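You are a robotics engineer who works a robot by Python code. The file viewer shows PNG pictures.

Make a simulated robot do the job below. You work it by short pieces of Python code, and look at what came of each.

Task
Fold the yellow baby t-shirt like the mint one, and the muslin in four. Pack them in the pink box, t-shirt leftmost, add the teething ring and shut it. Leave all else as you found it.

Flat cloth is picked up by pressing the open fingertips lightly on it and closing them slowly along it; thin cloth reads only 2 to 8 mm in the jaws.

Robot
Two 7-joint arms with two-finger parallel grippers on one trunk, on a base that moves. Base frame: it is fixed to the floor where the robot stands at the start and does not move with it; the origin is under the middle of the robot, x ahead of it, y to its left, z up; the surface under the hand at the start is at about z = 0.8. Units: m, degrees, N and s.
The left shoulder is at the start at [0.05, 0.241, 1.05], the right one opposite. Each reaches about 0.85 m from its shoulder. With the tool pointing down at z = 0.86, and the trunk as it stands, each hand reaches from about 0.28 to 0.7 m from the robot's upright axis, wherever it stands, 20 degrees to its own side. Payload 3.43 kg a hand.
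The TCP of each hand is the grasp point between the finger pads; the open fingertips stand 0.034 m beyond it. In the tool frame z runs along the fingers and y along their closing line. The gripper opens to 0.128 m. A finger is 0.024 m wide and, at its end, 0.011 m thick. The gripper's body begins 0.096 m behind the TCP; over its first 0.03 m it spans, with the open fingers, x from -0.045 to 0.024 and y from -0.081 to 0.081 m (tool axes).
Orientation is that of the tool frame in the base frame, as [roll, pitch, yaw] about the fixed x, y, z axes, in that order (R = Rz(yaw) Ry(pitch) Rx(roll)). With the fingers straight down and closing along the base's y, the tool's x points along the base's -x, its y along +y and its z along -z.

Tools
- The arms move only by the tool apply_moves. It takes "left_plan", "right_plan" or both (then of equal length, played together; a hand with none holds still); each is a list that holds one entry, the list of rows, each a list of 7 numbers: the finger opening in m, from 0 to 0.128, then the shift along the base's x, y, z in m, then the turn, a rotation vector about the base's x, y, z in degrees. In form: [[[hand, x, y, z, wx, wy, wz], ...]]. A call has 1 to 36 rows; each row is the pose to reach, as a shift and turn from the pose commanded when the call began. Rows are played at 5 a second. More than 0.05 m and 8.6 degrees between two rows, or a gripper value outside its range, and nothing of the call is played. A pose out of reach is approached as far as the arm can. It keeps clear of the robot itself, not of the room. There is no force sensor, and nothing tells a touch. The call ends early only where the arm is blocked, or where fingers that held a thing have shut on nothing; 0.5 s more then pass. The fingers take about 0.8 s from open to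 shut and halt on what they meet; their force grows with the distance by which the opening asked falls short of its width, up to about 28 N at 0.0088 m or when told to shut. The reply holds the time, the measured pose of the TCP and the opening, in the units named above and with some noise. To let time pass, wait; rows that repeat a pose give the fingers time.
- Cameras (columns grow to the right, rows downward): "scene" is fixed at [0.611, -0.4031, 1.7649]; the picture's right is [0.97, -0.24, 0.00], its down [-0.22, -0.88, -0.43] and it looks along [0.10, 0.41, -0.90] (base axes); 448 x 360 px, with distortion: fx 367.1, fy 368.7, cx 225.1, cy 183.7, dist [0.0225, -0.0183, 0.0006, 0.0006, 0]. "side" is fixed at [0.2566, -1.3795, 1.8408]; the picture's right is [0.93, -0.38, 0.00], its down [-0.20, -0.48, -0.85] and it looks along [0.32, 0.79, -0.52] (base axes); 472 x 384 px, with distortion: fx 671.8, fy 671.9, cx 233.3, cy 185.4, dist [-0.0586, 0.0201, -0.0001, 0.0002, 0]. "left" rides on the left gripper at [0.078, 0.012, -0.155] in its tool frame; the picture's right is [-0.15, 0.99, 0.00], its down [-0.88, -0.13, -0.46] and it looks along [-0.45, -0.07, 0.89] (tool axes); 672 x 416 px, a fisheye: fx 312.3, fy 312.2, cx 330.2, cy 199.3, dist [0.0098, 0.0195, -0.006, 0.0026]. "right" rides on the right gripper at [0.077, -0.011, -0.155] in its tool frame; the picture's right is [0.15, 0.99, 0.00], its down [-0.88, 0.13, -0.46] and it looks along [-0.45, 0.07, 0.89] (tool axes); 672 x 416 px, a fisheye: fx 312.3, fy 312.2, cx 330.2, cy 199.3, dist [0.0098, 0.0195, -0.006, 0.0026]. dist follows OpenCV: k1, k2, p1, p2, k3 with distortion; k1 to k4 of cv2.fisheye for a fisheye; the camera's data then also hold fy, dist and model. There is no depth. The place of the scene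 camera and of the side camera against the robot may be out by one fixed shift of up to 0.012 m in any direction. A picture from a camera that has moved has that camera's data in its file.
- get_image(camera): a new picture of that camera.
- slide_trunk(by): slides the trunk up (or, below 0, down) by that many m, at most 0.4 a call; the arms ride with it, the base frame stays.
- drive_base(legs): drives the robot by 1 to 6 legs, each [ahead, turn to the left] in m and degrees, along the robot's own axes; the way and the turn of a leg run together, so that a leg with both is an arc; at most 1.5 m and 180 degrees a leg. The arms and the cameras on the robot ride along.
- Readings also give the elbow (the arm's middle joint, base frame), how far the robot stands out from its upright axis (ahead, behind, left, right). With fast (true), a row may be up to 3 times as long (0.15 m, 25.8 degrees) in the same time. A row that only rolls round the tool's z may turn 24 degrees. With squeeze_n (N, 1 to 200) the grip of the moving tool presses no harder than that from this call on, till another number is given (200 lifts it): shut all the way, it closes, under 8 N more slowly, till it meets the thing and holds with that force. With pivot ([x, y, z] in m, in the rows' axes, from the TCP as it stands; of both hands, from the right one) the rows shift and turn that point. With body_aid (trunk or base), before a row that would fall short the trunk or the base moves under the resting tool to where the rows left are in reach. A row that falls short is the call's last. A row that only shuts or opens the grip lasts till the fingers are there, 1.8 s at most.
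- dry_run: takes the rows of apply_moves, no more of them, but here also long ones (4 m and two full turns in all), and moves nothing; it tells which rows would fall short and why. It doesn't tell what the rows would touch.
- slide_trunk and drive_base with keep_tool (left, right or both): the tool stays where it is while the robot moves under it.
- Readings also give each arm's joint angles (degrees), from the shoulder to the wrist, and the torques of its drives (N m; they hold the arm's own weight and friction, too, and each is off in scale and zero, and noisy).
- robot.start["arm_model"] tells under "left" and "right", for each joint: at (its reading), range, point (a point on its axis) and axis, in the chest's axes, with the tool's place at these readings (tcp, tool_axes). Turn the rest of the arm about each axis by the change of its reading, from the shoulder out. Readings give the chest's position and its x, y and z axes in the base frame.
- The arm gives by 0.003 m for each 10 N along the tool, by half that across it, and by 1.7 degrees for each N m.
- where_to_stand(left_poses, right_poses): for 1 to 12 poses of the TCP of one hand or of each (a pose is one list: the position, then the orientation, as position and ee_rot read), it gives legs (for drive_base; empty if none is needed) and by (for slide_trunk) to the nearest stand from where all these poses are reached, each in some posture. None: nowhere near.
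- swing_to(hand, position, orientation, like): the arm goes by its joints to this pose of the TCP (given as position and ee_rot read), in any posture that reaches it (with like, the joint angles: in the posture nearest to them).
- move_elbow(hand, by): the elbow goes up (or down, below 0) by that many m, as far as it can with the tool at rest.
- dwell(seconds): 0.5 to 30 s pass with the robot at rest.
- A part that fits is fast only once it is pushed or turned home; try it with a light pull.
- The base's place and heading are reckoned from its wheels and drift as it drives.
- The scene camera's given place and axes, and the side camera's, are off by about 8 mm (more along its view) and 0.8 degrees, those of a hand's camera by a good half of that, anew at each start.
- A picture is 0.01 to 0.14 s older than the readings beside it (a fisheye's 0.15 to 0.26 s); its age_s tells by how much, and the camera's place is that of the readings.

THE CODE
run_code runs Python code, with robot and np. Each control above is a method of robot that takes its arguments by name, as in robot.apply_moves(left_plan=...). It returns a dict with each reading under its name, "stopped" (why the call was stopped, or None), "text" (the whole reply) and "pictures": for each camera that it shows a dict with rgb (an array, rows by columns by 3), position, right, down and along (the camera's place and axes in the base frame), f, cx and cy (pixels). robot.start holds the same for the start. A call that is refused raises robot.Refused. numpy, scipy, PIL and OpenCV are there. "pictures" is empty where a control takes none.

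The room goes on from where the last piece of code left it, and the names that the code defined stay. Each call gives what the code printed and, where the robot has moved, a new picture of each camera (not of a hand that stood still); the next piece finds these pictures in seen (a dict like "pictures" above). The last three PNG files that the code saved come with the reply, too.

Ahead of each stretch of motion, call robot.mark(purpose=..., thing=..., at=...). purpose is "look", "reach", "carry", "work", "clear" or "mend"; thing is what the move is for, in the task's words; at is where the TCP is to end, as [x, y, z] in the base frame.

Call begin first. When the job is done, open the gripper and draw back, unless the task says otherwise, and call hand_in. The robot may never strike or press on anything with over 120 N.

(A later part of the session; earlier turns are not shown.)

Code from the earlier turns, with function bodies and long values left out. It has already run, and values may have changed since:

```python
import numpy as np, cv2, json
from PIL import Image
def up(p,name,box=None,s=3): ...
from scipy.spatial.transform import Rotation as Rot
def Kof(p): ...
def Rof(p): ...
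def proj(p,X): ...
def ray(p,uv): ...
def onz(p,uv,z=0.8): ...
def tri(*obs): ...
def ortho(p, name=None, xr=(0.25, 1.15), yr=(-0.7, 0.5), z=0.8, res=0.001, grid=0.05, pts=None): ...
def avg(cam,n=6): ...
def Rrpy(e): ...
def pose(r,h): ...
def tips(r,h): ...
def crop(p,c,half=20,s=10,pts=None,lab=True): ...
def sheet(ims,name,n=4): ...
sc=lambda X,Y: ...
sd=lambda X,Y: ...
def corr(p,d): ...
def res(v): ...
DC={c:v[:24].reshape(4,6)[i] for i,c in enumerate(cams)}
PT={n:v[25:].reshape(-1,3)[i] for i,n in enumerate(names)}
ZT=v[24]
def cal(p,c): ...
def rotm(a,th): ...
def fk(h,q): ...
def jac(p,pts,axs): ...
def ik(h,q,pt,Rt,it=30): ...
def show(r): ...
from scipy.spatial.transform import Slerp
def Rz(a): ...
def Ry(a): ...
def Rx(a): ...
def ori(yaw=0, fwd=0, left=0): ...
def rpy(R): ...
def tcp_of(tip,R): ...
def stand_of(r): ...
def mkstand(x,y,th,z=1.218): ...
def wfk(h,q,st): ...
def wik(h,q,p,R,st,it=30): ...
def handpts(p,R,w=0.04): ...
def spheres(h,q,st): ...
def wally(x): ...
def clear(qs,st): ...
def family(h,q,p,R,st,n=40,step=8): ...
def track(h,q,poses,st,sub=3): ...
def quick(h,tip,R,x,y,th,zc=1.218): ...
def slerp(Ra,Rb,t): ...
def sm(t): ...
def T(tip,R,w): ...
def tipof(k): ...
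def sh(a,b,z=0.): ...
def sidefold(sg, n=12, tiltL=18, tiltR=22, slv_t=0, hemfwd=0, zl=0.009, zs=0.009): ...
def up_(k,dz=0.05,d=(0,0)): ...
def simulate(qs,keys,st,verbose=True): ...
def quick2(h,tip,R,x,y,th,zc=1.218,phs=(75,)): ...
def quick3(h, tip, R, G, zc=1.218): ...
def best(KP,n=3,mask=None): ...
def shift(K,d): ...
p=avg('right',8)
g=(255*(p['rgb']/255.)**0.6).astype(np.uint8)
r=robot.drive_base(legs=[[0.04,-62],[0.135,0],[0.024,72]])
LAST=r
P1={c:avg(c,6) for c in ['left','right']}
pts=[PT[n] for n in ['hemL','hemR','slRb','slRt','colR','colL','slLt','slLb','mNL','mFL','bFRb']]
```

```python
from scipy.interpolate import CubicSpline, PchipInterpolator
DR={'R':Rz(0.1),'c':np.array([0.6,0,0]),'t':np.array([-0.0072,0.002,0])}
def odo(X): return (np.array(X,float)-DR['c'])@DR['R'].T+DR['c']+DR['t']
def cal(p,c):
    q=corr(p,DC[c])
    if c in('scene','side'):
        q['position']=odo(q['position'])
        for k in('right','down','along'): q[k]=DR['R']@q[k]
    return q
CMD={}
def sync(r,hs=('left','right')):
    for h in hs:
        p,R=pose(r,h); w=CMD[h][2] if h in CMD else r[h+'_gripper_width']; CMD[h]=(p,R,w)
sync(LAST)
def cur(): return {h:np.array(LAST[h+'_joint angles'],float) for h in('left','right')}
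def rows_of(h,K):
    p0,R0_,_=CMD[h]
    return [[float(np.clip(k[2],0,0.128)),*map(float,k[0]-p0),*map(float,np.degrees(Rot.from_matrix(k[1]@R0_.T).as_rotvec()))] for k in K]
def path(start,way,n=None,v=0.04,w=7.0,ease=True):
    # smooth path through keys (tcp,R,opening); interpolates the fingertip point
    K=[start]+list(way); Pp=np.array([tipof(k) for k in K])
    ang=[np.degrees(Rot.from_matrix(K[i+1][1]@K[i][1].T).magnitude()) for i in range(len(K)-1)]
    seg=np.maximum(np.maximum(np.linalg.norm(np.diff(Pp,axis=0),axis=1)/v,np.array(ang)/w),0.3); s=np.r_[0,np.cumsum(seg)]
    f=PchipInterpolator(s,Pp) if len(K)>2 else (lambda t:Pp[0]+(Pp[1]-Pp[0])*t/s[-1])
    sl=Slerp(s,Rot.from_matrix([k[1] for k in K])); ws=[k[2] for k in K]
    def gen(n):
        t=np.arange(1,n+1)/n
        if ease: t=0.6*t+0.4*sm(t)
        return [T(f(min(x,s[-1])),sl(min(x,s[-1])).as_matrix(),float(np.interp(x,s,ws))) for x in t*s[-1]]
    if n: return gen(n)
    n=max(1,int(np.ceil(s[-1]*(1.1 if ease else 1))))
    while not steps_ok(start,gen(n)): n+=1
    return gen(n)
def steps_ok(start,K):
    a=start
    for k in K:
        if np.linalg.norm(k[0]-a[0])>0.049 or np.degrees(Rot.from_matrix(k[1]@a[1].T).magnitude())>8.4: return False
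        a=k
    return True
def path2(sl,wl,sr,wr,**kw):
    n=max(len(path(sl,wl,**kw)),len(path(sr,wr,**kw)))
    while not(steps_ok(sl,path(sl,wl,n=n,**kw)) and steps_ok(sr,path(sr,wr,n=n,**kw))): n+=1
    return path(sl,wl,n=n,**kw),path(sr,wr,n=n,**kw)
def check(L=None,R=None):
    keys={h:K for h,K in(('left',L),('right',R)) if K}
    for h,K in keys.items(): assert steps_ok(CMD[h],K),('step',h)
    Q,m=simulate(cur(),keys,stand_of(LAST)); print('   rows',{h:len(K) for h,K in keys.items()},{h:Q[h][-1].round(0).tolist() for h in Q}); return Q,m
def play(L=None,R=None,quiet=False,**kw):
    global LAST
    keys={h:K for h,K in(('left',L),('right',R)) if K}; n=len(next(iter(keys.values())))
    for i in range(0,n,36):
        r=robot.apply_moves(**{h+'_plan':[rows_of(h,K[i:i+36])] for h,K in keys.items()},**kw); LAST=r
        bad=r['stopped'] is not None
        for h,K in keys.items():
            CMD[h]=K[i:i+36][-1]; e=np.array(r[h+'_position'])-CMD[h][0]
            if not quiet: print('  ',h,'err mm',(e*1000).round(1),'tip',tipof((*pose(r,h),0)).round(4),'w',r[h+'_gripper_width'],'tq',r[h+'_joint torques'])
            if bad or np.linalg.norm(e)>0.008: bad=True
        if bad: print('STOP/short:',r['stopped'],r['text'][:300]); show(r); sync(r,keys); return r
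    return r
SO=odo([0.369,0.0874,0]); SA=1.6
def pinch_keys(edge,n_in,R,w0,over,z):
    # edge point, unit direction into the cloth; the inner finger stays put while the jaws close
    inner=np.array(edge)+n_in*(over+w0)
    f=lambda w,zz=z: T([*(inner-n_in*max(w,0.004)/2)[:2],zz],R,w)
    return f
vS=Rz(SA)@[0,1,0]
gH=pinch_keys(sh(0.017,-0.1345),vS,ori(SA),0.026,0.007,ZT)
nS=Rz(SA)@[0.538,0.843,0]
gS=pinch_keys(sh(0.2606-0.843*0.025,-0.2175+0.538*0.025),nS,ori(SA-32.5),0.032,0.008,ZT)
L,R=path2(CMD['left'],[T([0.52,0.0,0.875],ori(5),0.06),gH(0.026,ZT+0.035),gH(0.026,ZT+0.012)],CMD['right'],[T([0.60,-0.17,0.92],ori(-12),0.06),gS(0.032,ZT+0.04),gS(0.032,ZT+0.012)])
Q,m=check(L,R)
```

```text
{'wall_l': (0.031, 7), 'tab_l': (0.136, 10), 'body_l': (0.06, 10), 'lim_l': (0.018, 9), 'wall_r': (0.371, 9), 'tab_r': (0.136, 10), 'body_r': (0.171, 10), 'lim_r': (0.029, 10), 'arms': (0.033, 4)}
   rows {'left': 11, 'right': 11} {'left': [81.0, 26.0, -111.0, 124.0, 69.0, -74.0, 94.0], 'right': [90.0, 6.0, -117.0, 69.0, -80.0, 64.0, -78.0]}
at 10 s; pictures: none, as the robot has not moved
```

```python
robot.mark(purpose='reach',thing='yellow baby t-shirt',at=gS(0.032)[0].round(3).tolist())
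r=play(L,R); show(r)
def look(name='a.png',xr=(0.3,0.8),yr=(-0.35,0.36),z=None,cams=('left','right'),res=0.0008,pts=None,n=3):
    global PP
    PP={c:cal(avg(c,n),c) for c in cams}
    sheet([ortho(PP[c],None,xr=xr,yr=yr,z=(ZT+0.002 if z is None else z),res=res,pts=pts) for c in cams],name,2)
fp=list(tips(r,'left'))+list(tips(r,'right'))
look(xr=(0.3,0.75),yr=(-0.2,0.15),res=0.0005,pts=fp)
```

```text
left err mm [-0.  -0.2 -1. ] tip [ 0.3817 -0.025   0.8088] w 0.0257 tq [11.38, -0.04, 4.43, 1.0, 0.18, -0.05, -0.03]
   right err mm [-0.1  0.6 -0.3] tip [ 0.6191 -0.0871  0.8095] w 0.0317 tq [13.66, -0.4, 5.69, -2.3, -0.23, 0.01, 0.12]
t 13.0 stopped None base [0.1113, -0.151, 10.7] chest [0.1134, -0.1521, 1.2183] out [0.57, 0.28, 0.42, 0.33]
  left [0.3818, -0.0252, 0.8428] [179.7, -0.1, -178.2] w 0.0257 q [80.6, 25.9, -110.7, 124.1, 68.6, -75.1, 93.9] elb [0.375, 0.262, 1.164] tq [11.38, -0.04, 4.43, 1.0, 0.18, -0.05, -0.03]
  right [0.619, -0.0871, 0.8435] [179.9, 0.2, 149.0] w 0.0317 q [89.5, 6.1, -117.2, 69.4, -80.5, 64.3, -77.2] elb [0.514, -0.339, 1.206] tq [13.66, -0.4, 5.69, -2.3, -0.23, 0.01, 0.12]
at 13 s; pictures: scene, right, left, side, a.png
```

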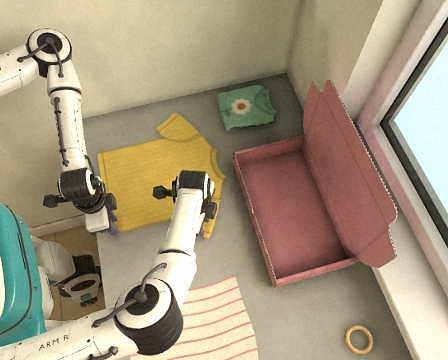

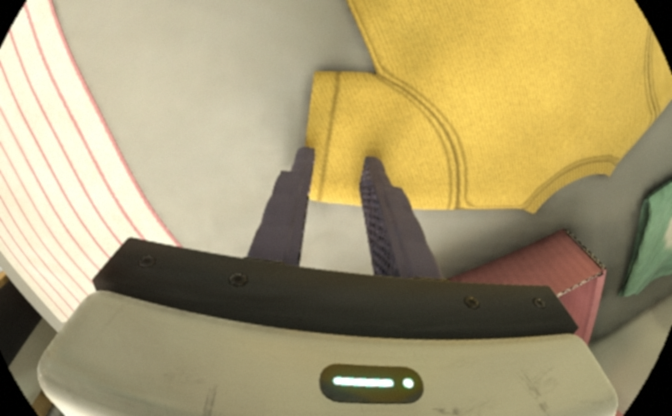

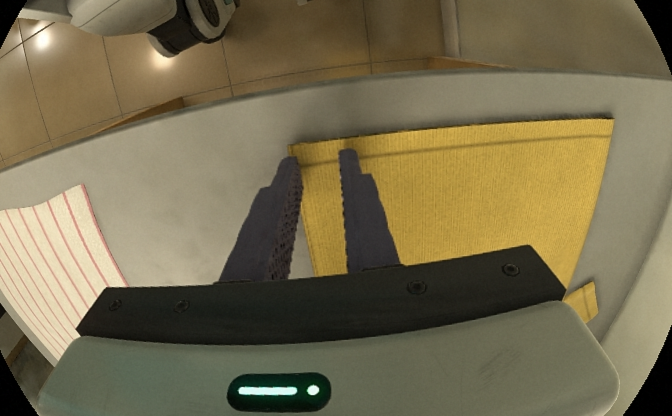

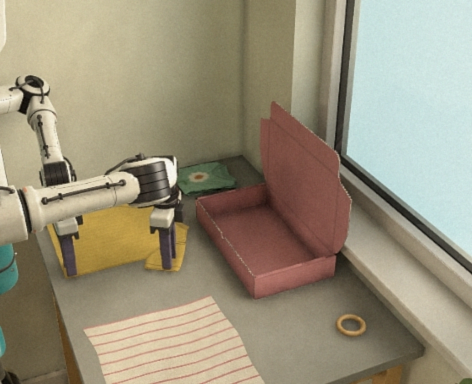

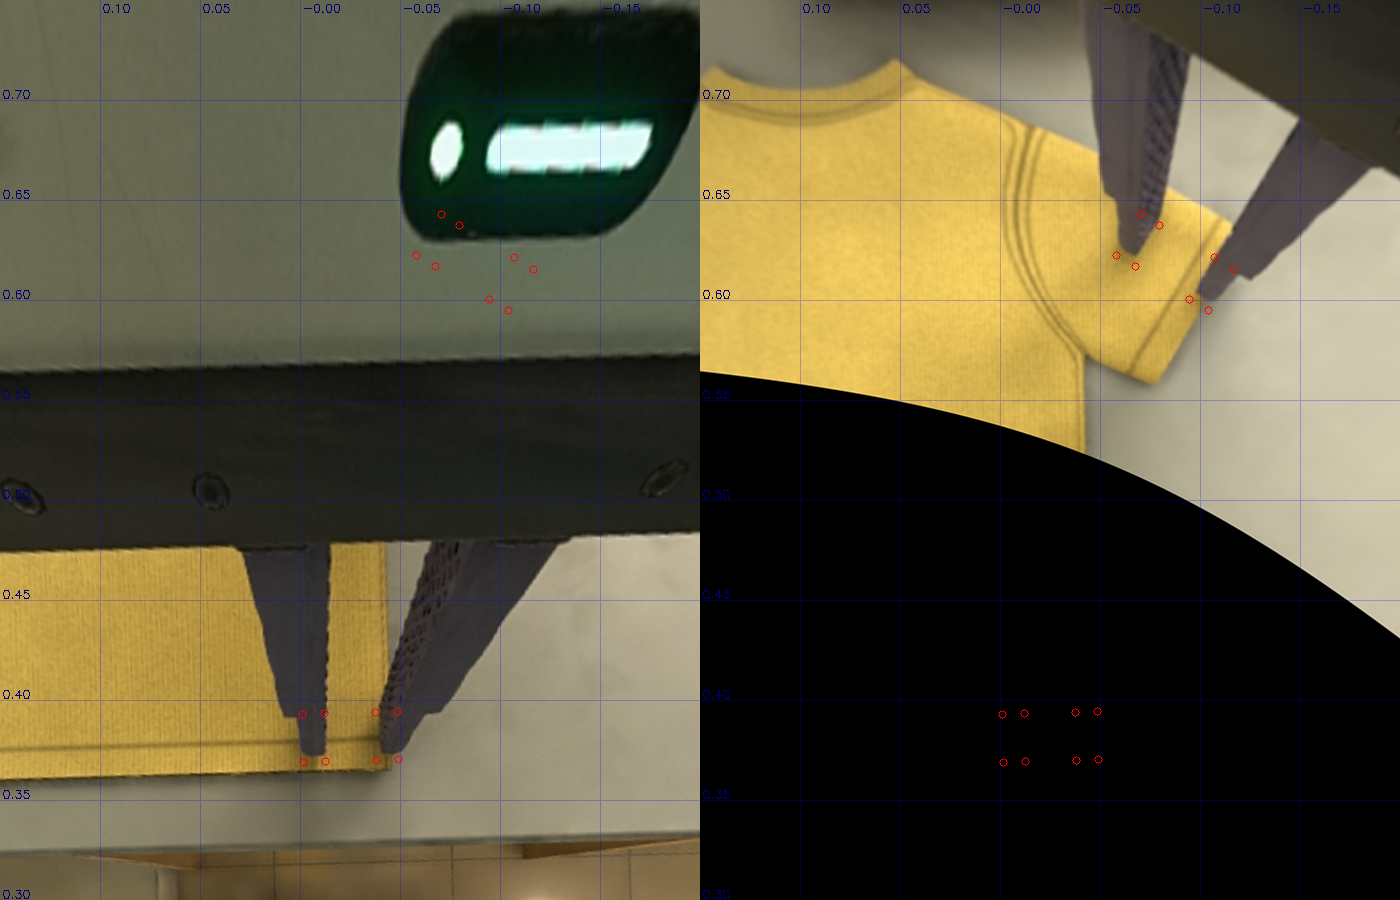

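```python
up(PP['left'],'b.png',box=(270,100,630,200),s=4.4)
def fz(h,r,r0):
    # vertical contact force estimated from the change in joint torques
    q=np.array(r[h+'_joint angles']); p,R,pts,axs=fk(h,q); J=jac(p+0.034*R[:,2],pts,axs)[:3]
    dt=np.array(r[h+'_joint torques'])-np.array(r0[h+'_joint torques'])
    return (stand_of(r)[1]@np.linalg.lstsq(J.T,-dt,rcond=None)[0]).round(1)
rref=LAST
zs=[0.006,0.002,0.0]
r=play([gH(0.026,ZT+z) for z in zs],[gS(0.032,ZT+z) for z in zs]); print(fz('left',r,rref),fz('right',r,rref))
```

```text
left err mm [-0.2 -0.3  3.8] tip [ 0.3816 -0.025   0.8016] w 0.0257 tq [9.1, -0.91, 2.76, -0.03, 0.03, 0.35, 0.02]
   right err mm [0.2 0.6 4.3] tip [ 0.6195 -0.0872  0.8021] w 0.0317 tq [11.64, -0.36, 4.03, -2.53, -0.39, -0.23, 0.04]
[-0.7  2.6 10.1] [-1.3 -0.4  5.9]
at 14 s; pictures: scene, right, left, side, b.png
```

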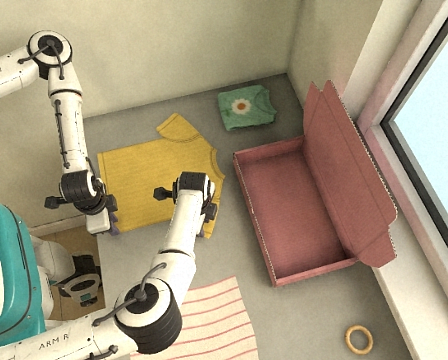

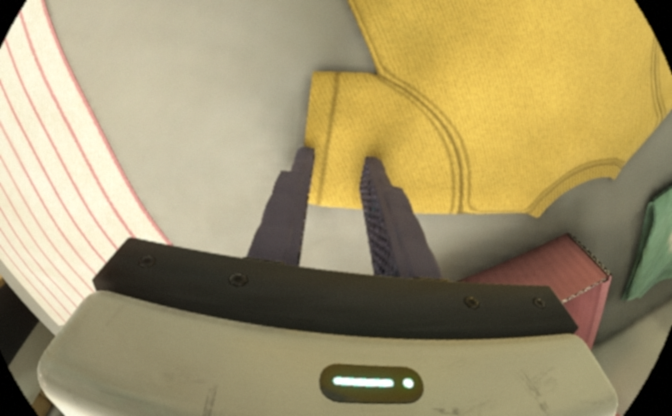

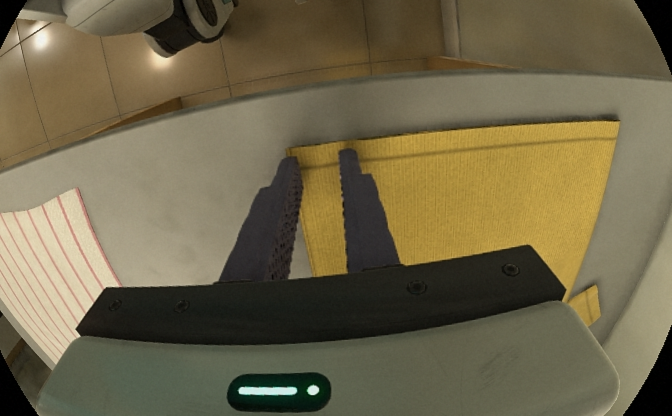

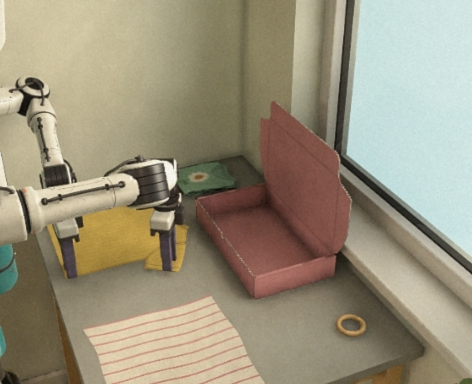

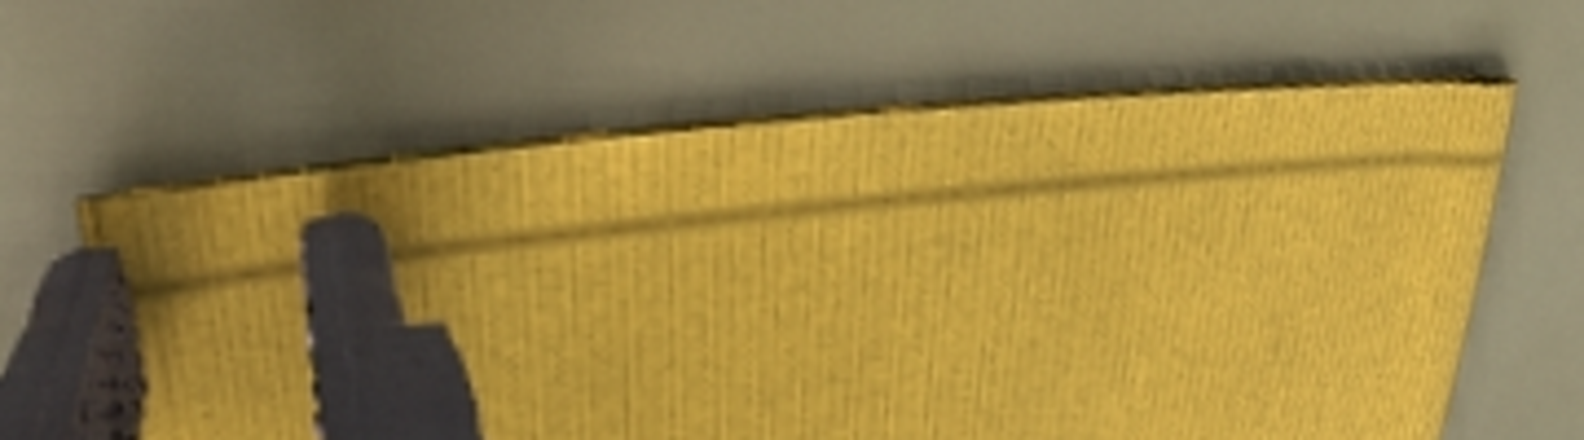

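```python
def close_keys(g,w0,z,n=6,wend=0.005):
    ws=list(np.linspace(w0,wend,n+1)[1:])+[0,0]; wp=[w0]+list(np.linspace(w0,wend,n+1)[1:])+[wend]
    return [(g(a,z)[0],g(a,z)[1],w) for a,w in zip(wp,ws)]
r=play(close_keys(gH,0.026,0.8000,5),close_keys(gS,0.032,0.8002,5)); print(fz('left',r,rref),fz('right',r,rref))
def zoomhands(name='a.png',hs=('left','right'),box=(230,80,430,260),s=4):
    ims=[np.array(Image.fromarray(avg(h,2)['rgb']).crop(box).resize(((box[2]-box[0])*s,(box[3]-box[1])*s),Image.BICUBIC)) for h in hs]; sheet(ims,name,2)
zoomhands()
```

```text
left err mm [ 0.3 -0.8  2. ] tip [ 0.3818 -0.0153  0.802 ] w 0.005 tq [9.87, 0.74, 2.93, 0.82, 0.1, -0.34, 0.0]
   right err mm [ 0.3 -0.4  2.1] tip [ 0.6264 -0.0767  0.8023] w 0.0052 tq [12.8, 0.07, 4.62, -1.96, -0.29, -0.32, 0.1]
[ 0.8 -1.3  4.4] [-0.4  0.5  2.5]
at 16 s; pictures: scene, right, left, side, a.png
```

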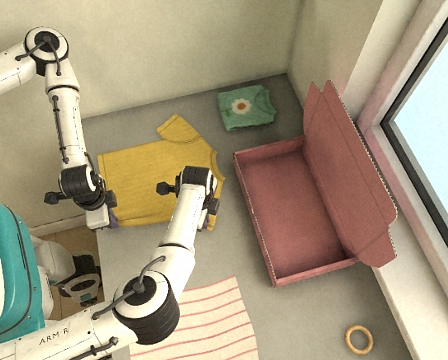

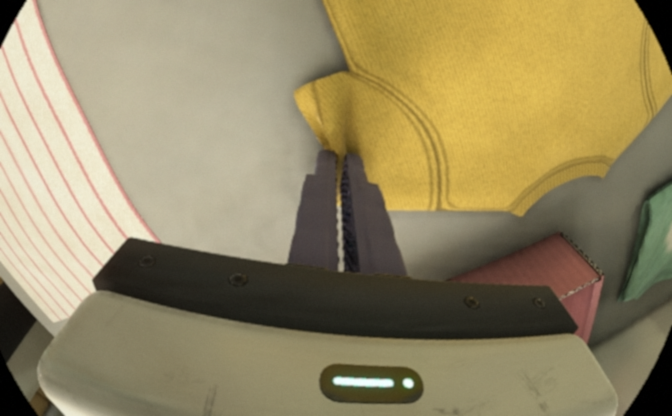

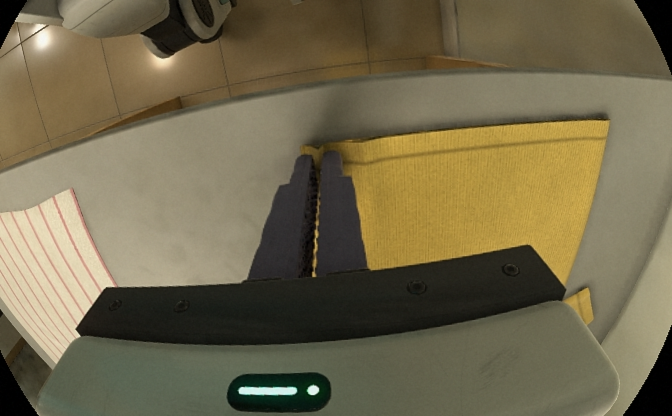

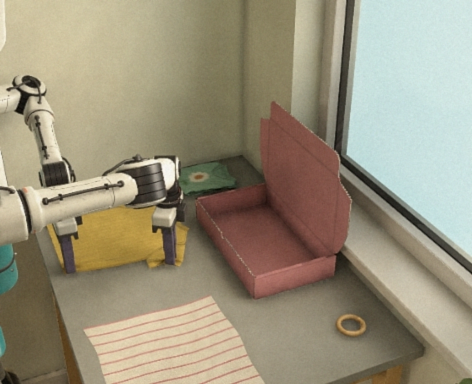

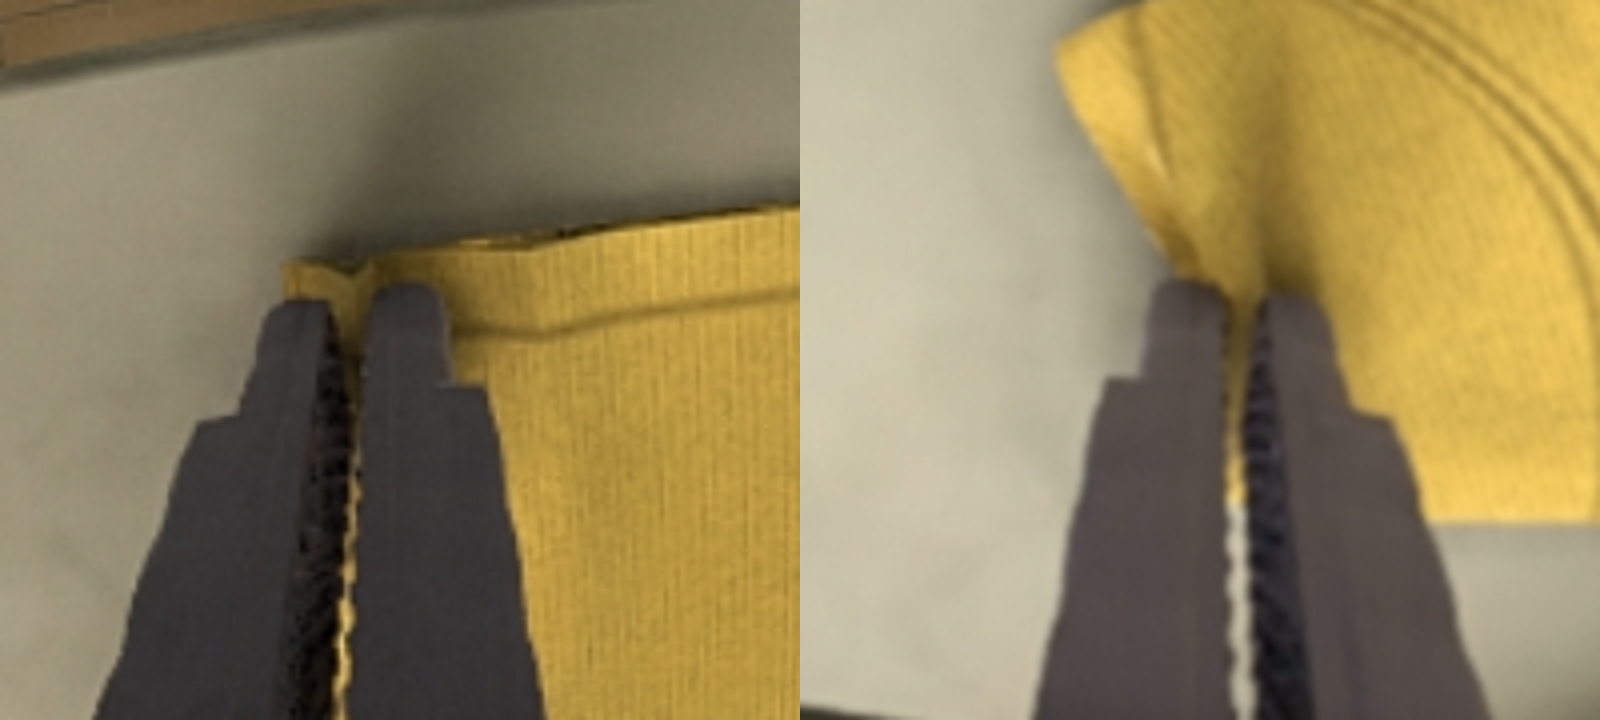

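```python
D=0.15
def moved(k,d,R=None,w=None): return T(tipof(k)+d,k[1] if R is None else R,k[2] if w is None else w)
kL,kR=CMD['left'],CMD['right']
L,R=path2(kL,[moved(kL,-vS*0.012+[0,0,0.011]),moved(kL,-vS*(D+0.004)+[0,0,0.015])],kR,[moved(kR,-vS*0.012+[0,0,0.014]),moved(kR,-vS*(D+0.002)+[0,0,0.022])],v=0.018)
check(L,R)
robot.mark(purpose='work',thing='yellow baby t-shirt',at=R[-1][0].round(3).tolist())
r=play(L,R)
look(xr=(0.3,0.8),yr=(-0.32,0.26),res=0.0008,cams=('left','right','scene','side'))
```

```text
{'wall_l': (0.035, 0), 'tab_l': (0.135, 0), 'body_l': (0.038, 9), 'lim_l': (0.02, 0), 'wall_r': (0.367, 0), 'tab_r': (0.137, 0), 'body_r': (0.168, 0), 'lim_r': (0.026, 9), 'arms': (0.107, 5)}
   rows {'left': 10, 'right': 10} {'left': [77.0, -1.0, -105.0, 106.0, 73.0, -80.0, 102.0], 'right': [95.0, 29.0, -121.0, 87.0, -84.0, 62.0, -83.0]}
   left err mm [-0.1 -0.2 -0.1] tip [ 0.3856 -0.1684  0.8149] w 0.005 tq [10.52, -2.64, 5.43, 0.7, 0.02, 0.03, 0.11]
   right err mm [-0.2  0.3  0.2] tip [ 0.6301 -0.2279  0.8224] w 0.0052 tq [13.33, -0.72, 6.04, -2.12, -0.18, 0.17, 0.07]
at 19 s; pictures: scene, right, left, side, a.png
```

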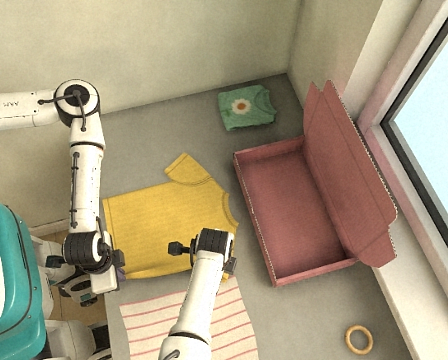

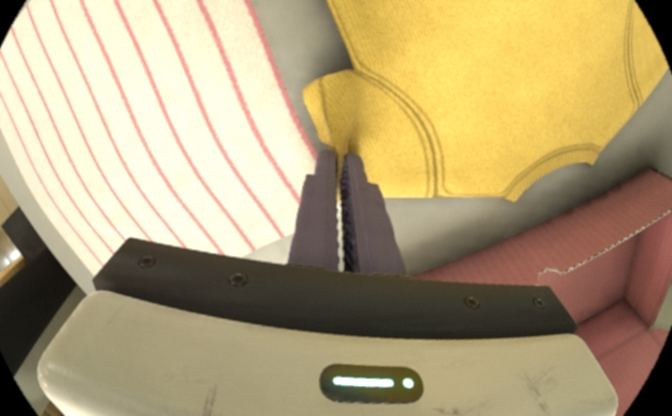

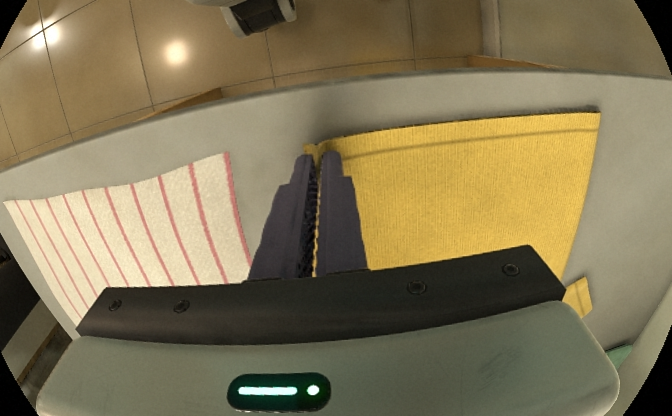

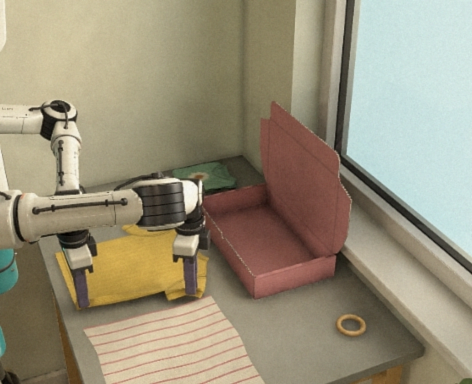

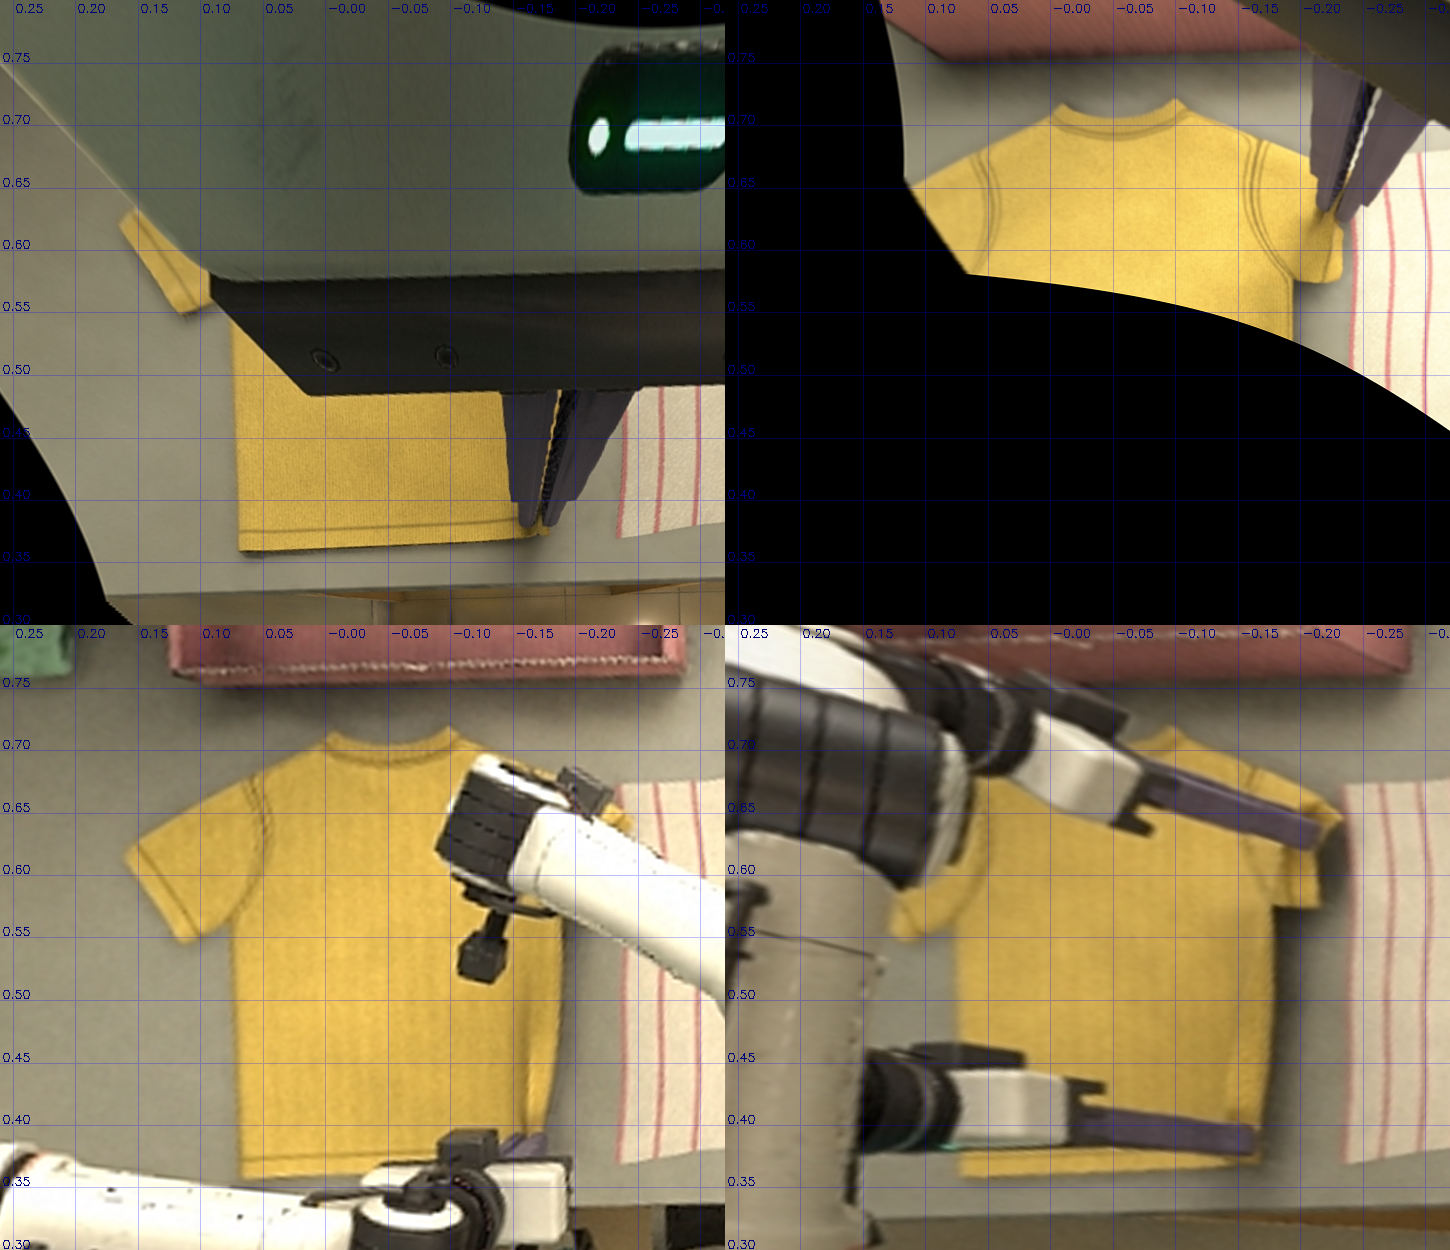

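```python
SO=np.array([0.3635,-0.0654,0]); SA=1.75; vS=Rz(SA)@[0,1,0]; uS=Rz(SA)@[1,0,0]
def ab(p): d=np.array(p)-SO; return d@uS,d@vS,p[2]-ZT
def arc(k0,a1,b1,z1,hgt,R1,n,w=0):
    a0,b0,z0=ab(tipof(k0)); K=[]
    for t in np.arange(1,n+1)/n:
        ph=np.pi*t; s=(1-np.cos(ph))/2
        K.append(T(sh(a0+(a1-a0)*s,b0+(b1-b0)*s,z0+(z1-z0)*s+(hgt-(z0+z1)/2)*np.sin(ph)),slerp(k0[1],R1,0.5*s+0.5*t),w))
    return K
print(ab(tipof(CMD['left'])),ab(tipof(CMD['right'])))
L=arc(CMD['left'],0.018,-0.051,0.016,0.033,ori(SA,left=-18),13)
R=arc(CMD['right'],0.260,0.015,0.018,0.078,ori(SA+27,fwd=8,left=-16),13)
check(L,R)
robot.mark(purpose='work',thing='yellow baby t-shirt',at=R[-1][0].round(3).tolist())
r=play(L,R)
look(xr=(0.3,0.8),yr=(-0.28,0.22),res=0.0008,cams=('left','right','scene','side'),z=ZT+0.005)
```

```text
(np.float64(0.01918821964643062), np.float64(-0.10366237457294633), np.float64(0.017203474085341952)) (np.float64(0.2617134551575354), np.float64(-0.17073503328372963), np.float64(0.024403474085341936))
   {'wall_l': (0.04, 12), 'tab_l': (0.114, 12), 'body_l': (0.039, 0), 'lim_l': (0.021, 11), 'wall_r': (0.28, 12), 'tab_r': (0.117, 12), 'body_r': (0.113, 12), 'lim_r': (0.006, 12), 'arms': (0.075, 12)}
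   rows {'left': 13, 'right': 13} {'left': [74.0, 26.0, -105.0, 123.0, 65.0, -62.0, 92.0], 'right': [86.0, -17.0, -121.0, 45.0, -84.0, 79.0, -135.0]}
   left err mm [ 0.3 -0.1 -0.4] tip [ 0.3833 -0.1159  0.8133] w 0.0049 tq [10.07, -0.29, 4.48, 1.67, 0.06, 0.4, 0.04]
   right err mm [-0.4  0.4  0.2] tip [ 0.6225 -0.0419  0.816 ] w 0.0049 tq [14.34, -0.01, 4.06, -2.85, -0.51, 0.27, 0.1]
at 22 s; pictures: scene, right, left, side, a.png
```

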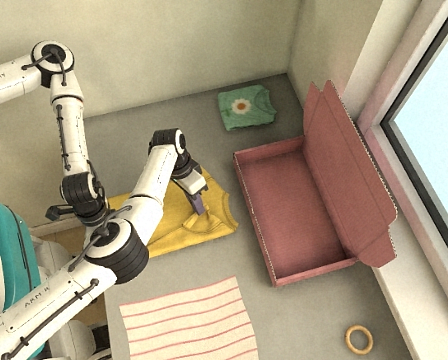

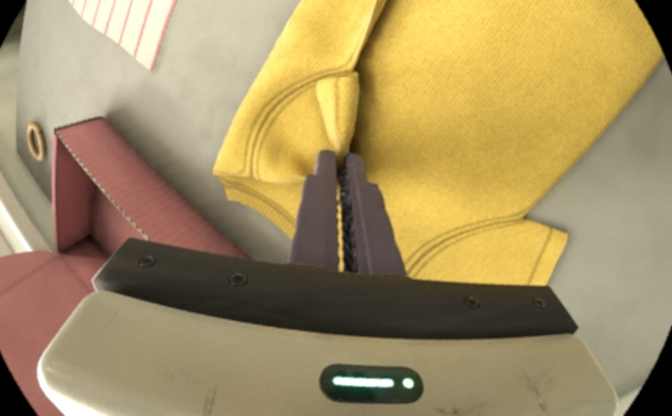

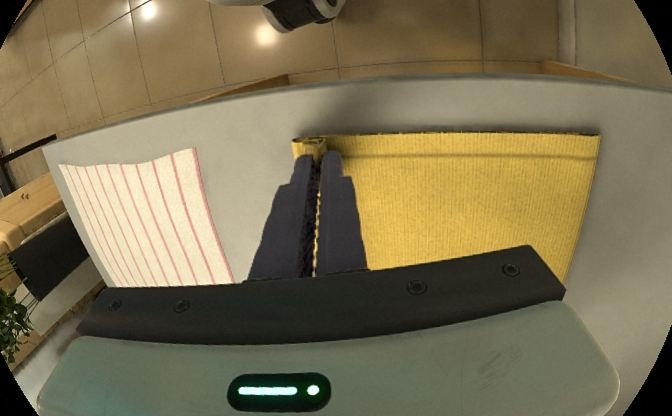

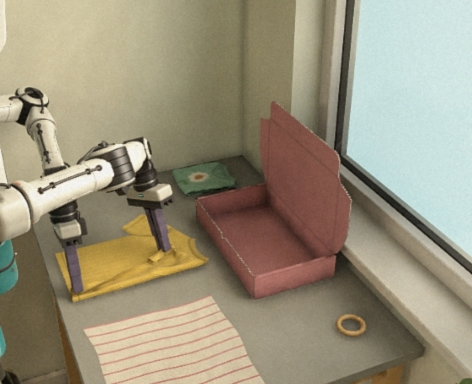

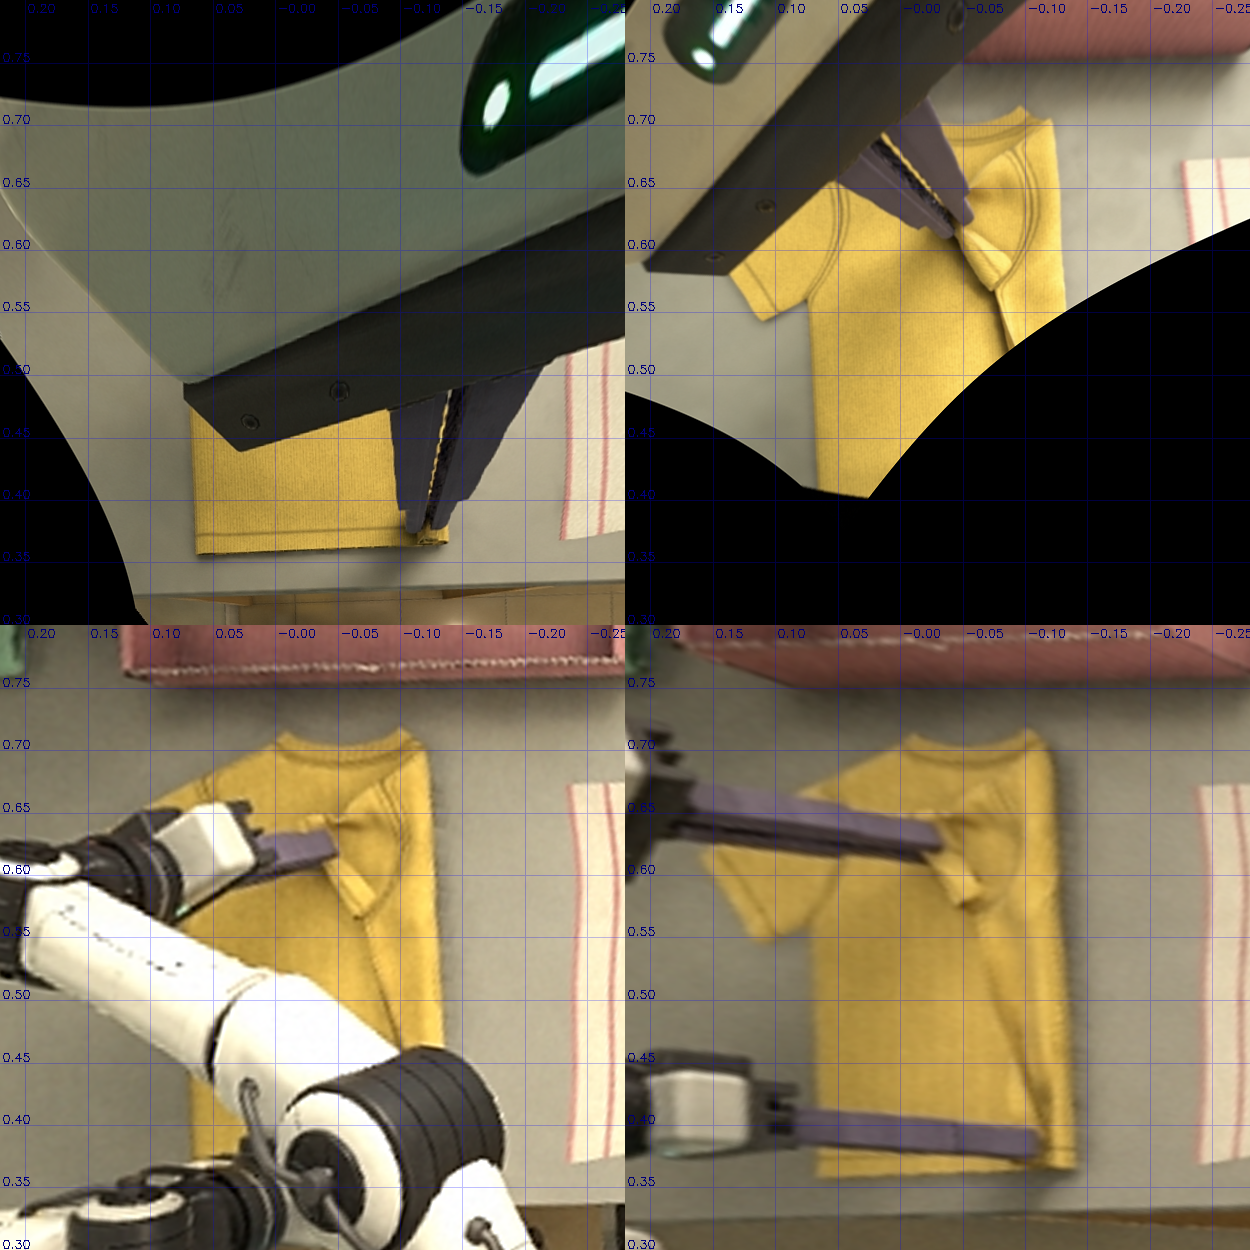

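```python
def open_keys(k0,n_dir,R1,w1,n,zt=None,adv=0.0):
    # opens the jaws so that the trailing finger (on the -n_dir side) keeps its place; zt = its tip height
    s=np.sign(k0[1][:,1]@n_dir); f0=tipof(k0)-s*k0[1][:,1]*0.0025; K=[]
    for t in np.arange(1,n+1)/n:
        R=slerp(k0[1],R1,t); w=0.005+(w1-0.005)*t; f=f0+n_dir*adv*t
        if zt is not None: f[2]=f0[2]+(zt-f0[2])*t
        K.append(T(f+s*R[:,1]*w/2,R,0.005+(w1-0.005)*min(1,t+1/n)))
    return K
nS1=Rz(SA+27)@[0,1,0]
L=open_keys(CMD['left'],vS,ori(SA,left=-7),0.02,3,ZT+0.016,0.003)
R=open_keys(CMD['right'],nS1,ori(SA+27,fwd=4,left=-7),0.022,3,ZT+0.016,0.003)
check(L,R)
robot.mark(purpose='clear',thing='yellow baby t-shirt',at=(R[-1][0]+nS1*0.05).round(3).tolist())
r=play(L,R); zoomhands(box=(220,50,440,250))
```

```text
{'wall_l': (0.053, 0), 'tab_l': (0.121, 0), 'body_l': (0.051, 2), 'lim_l': (0.022, 0), 'wall_r': (0.284, 0), 'tab_r': (0.122, 0), 'body_r': (0.12, 0), 'lim_r': (0.009, 0), 'arms': (0.079, 0)}
   rows {'left': 3, 'right': 3} {'left': [77.0, 18.0, -106.0, 120.0, 68.0, -72.0, 97.0], 'right': [86.0, -9.0, -116.0, 53.0, -84.0, 73.0, -135.0]}
   left err mm [ 0.6  0.4 -0.2] tip [ 0.3833 -0.1049  0.8124] w 0.02 tq [11.13, -1.37, 4.53, 1.24, 0.08, 0.2, 0.06]
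   right err mm [0.6 0.5 0.3] tip [ 0.6178 -0.0319  0.8125] w 0.022 tq [13.82, -0.45, 4.58, -2.75, -0.26, 0.24, 0.1]
at 23 s; pictures: scene, right, left, side, a.png
```

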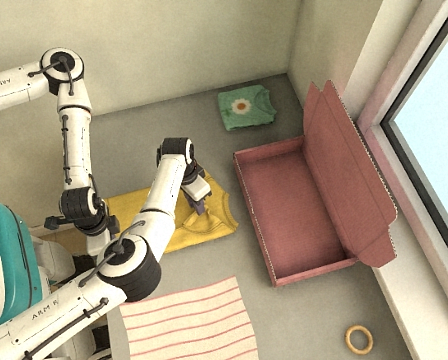

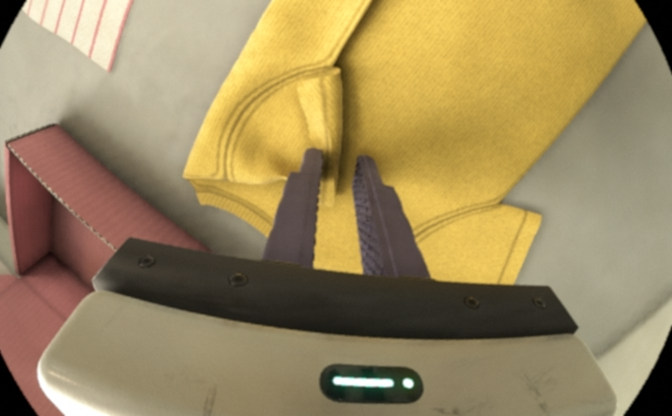

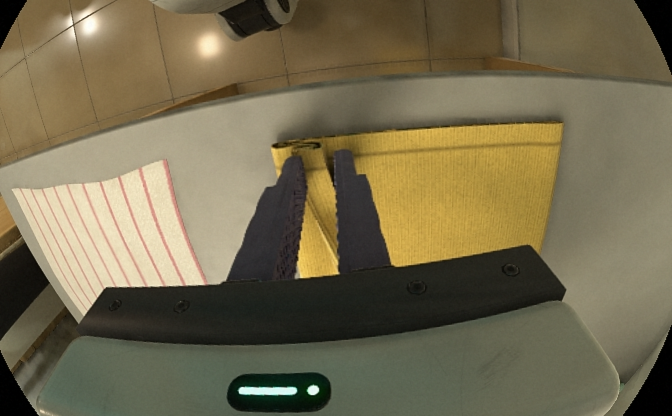

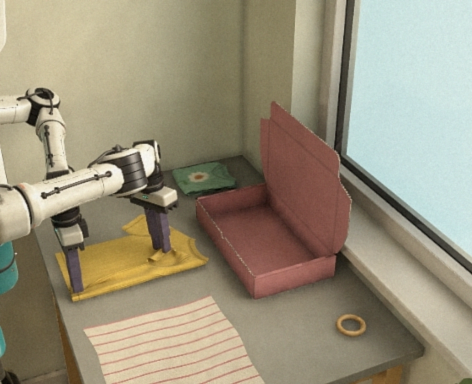

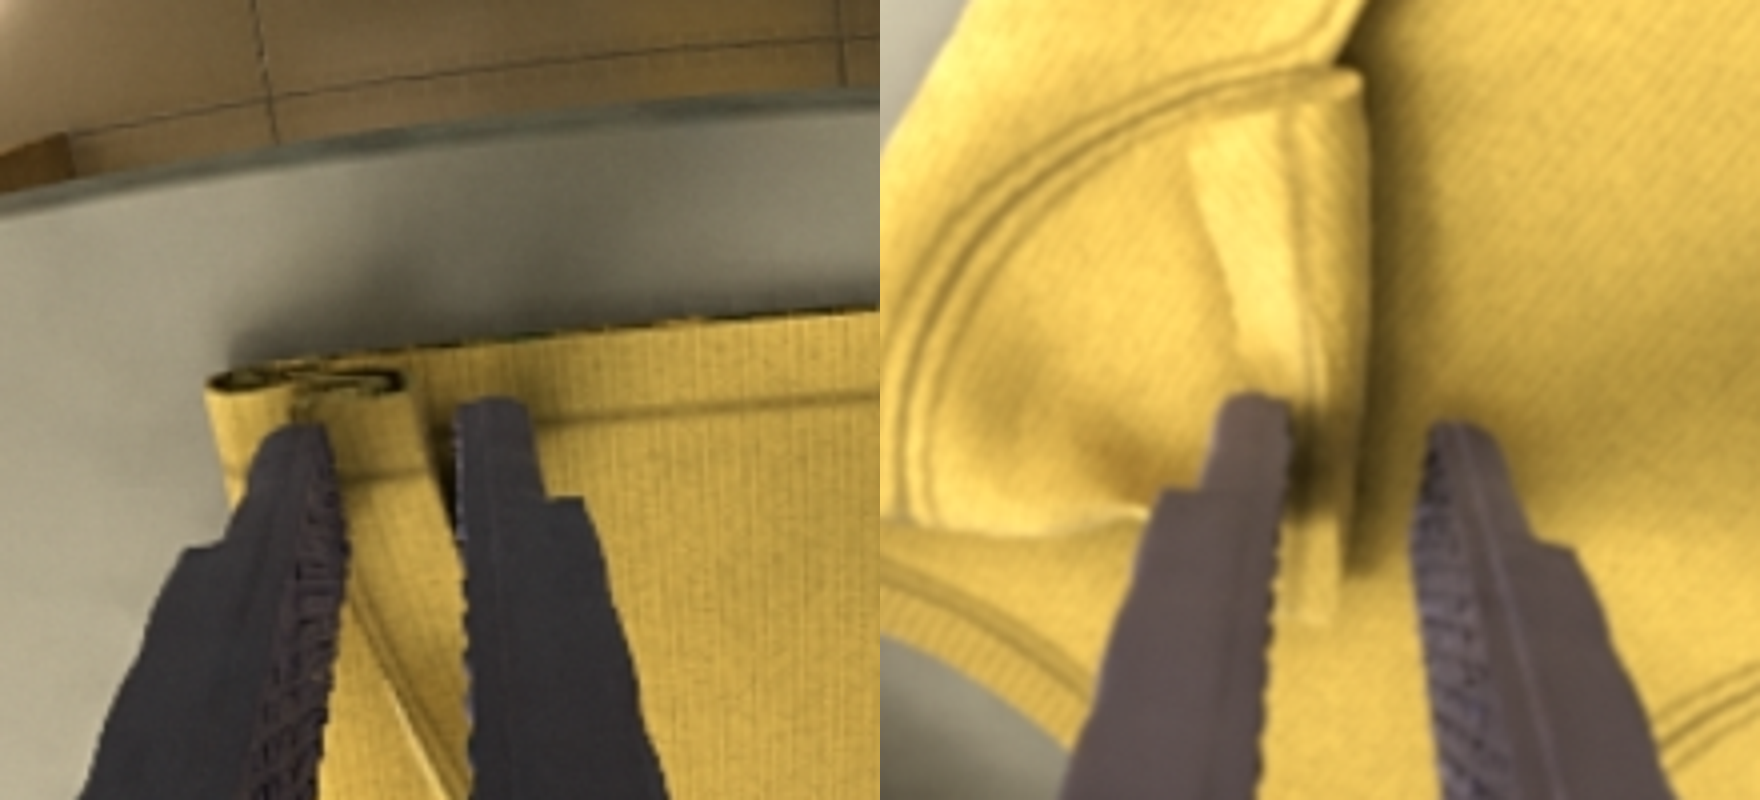

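```python
def fkey(f,n_dir,R,w):
    s=np.sign(R[:,1]@n_dir); return T(np.array(f)+s*R[:,1]*w/2,R,w)
def fpos(k,n_dir):
    s=np.sign(k[1][:,1]@n_dir); return tipof(k)-s*k[1][:,1]*k[2]/2
def stroke(k0,n_dir,R1,prof):
    f0=fpos(k0,n_dir); return [fkey([*(f0+n_dir*d)[:2],ZT+z],n_dir,R1,k0[2]) for d,z in prof]
prof=[(0.0,0.0115),(0.008,0.0108),(0.018,0.0105),(0.028,0.0100),(0.038,0.0095),(0.048,0.0095),(0.056,0.016),(0.06,0.03)]
L=stroke(CMD['left'],vS,ori(SA,left=0),prof); R=stroke(CMD['right'],nS1,ori(SA+27,fwd=1,left=-1),prof)
check(L,R)
robot.mark(purpose='work',thing='yellow baby t-shirt',at=R[-1][0].round(3).tolist())
r=play(L,R)
look(xr=(0.3,0.8),yr=(-0.28,0.22),res=0.0008,cams=('left','right','scene','side'),z=ZT+0.005)
```

```text
{'wall_l': (0.054, 7), 'tab_l': (0.134, 4), 'body_l': (0.046, 0), 'lim_l': (0.02, 7), 'wall_r': (0.258, 7), 'tab_r': (0.132, 5), 'body_r': (0.124, 6), 'lim_r': (0.011, 7), 'arms': (0.069, 7)}
   rows {'left': 8, 'right': 8} {'left': [81.0, 23.0, -108.0, 124.0, 71.0, -78.0, 96.0], 'right': [86.0, -12.0, -112.0, 52.0, -81.0, 72.0, -135.0]}
   left err mm [0.  0.2 0.3] tip [ 0.3809 -0.0451  0.8281] w 0.02 tq [10.77, -1.32, 4.83, 1.05, 0.21, -0.08, 0.04]
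   right err mm [-0.3  0.6 -0. ] tip [0.5883 0.0209 0.8275] w 0.022 tq [13.82, -0.33, 5.07, -2.44, -0.17, 0.15, -0.01]
at 25 s; pictures: scene, right, left, side, a.png
```

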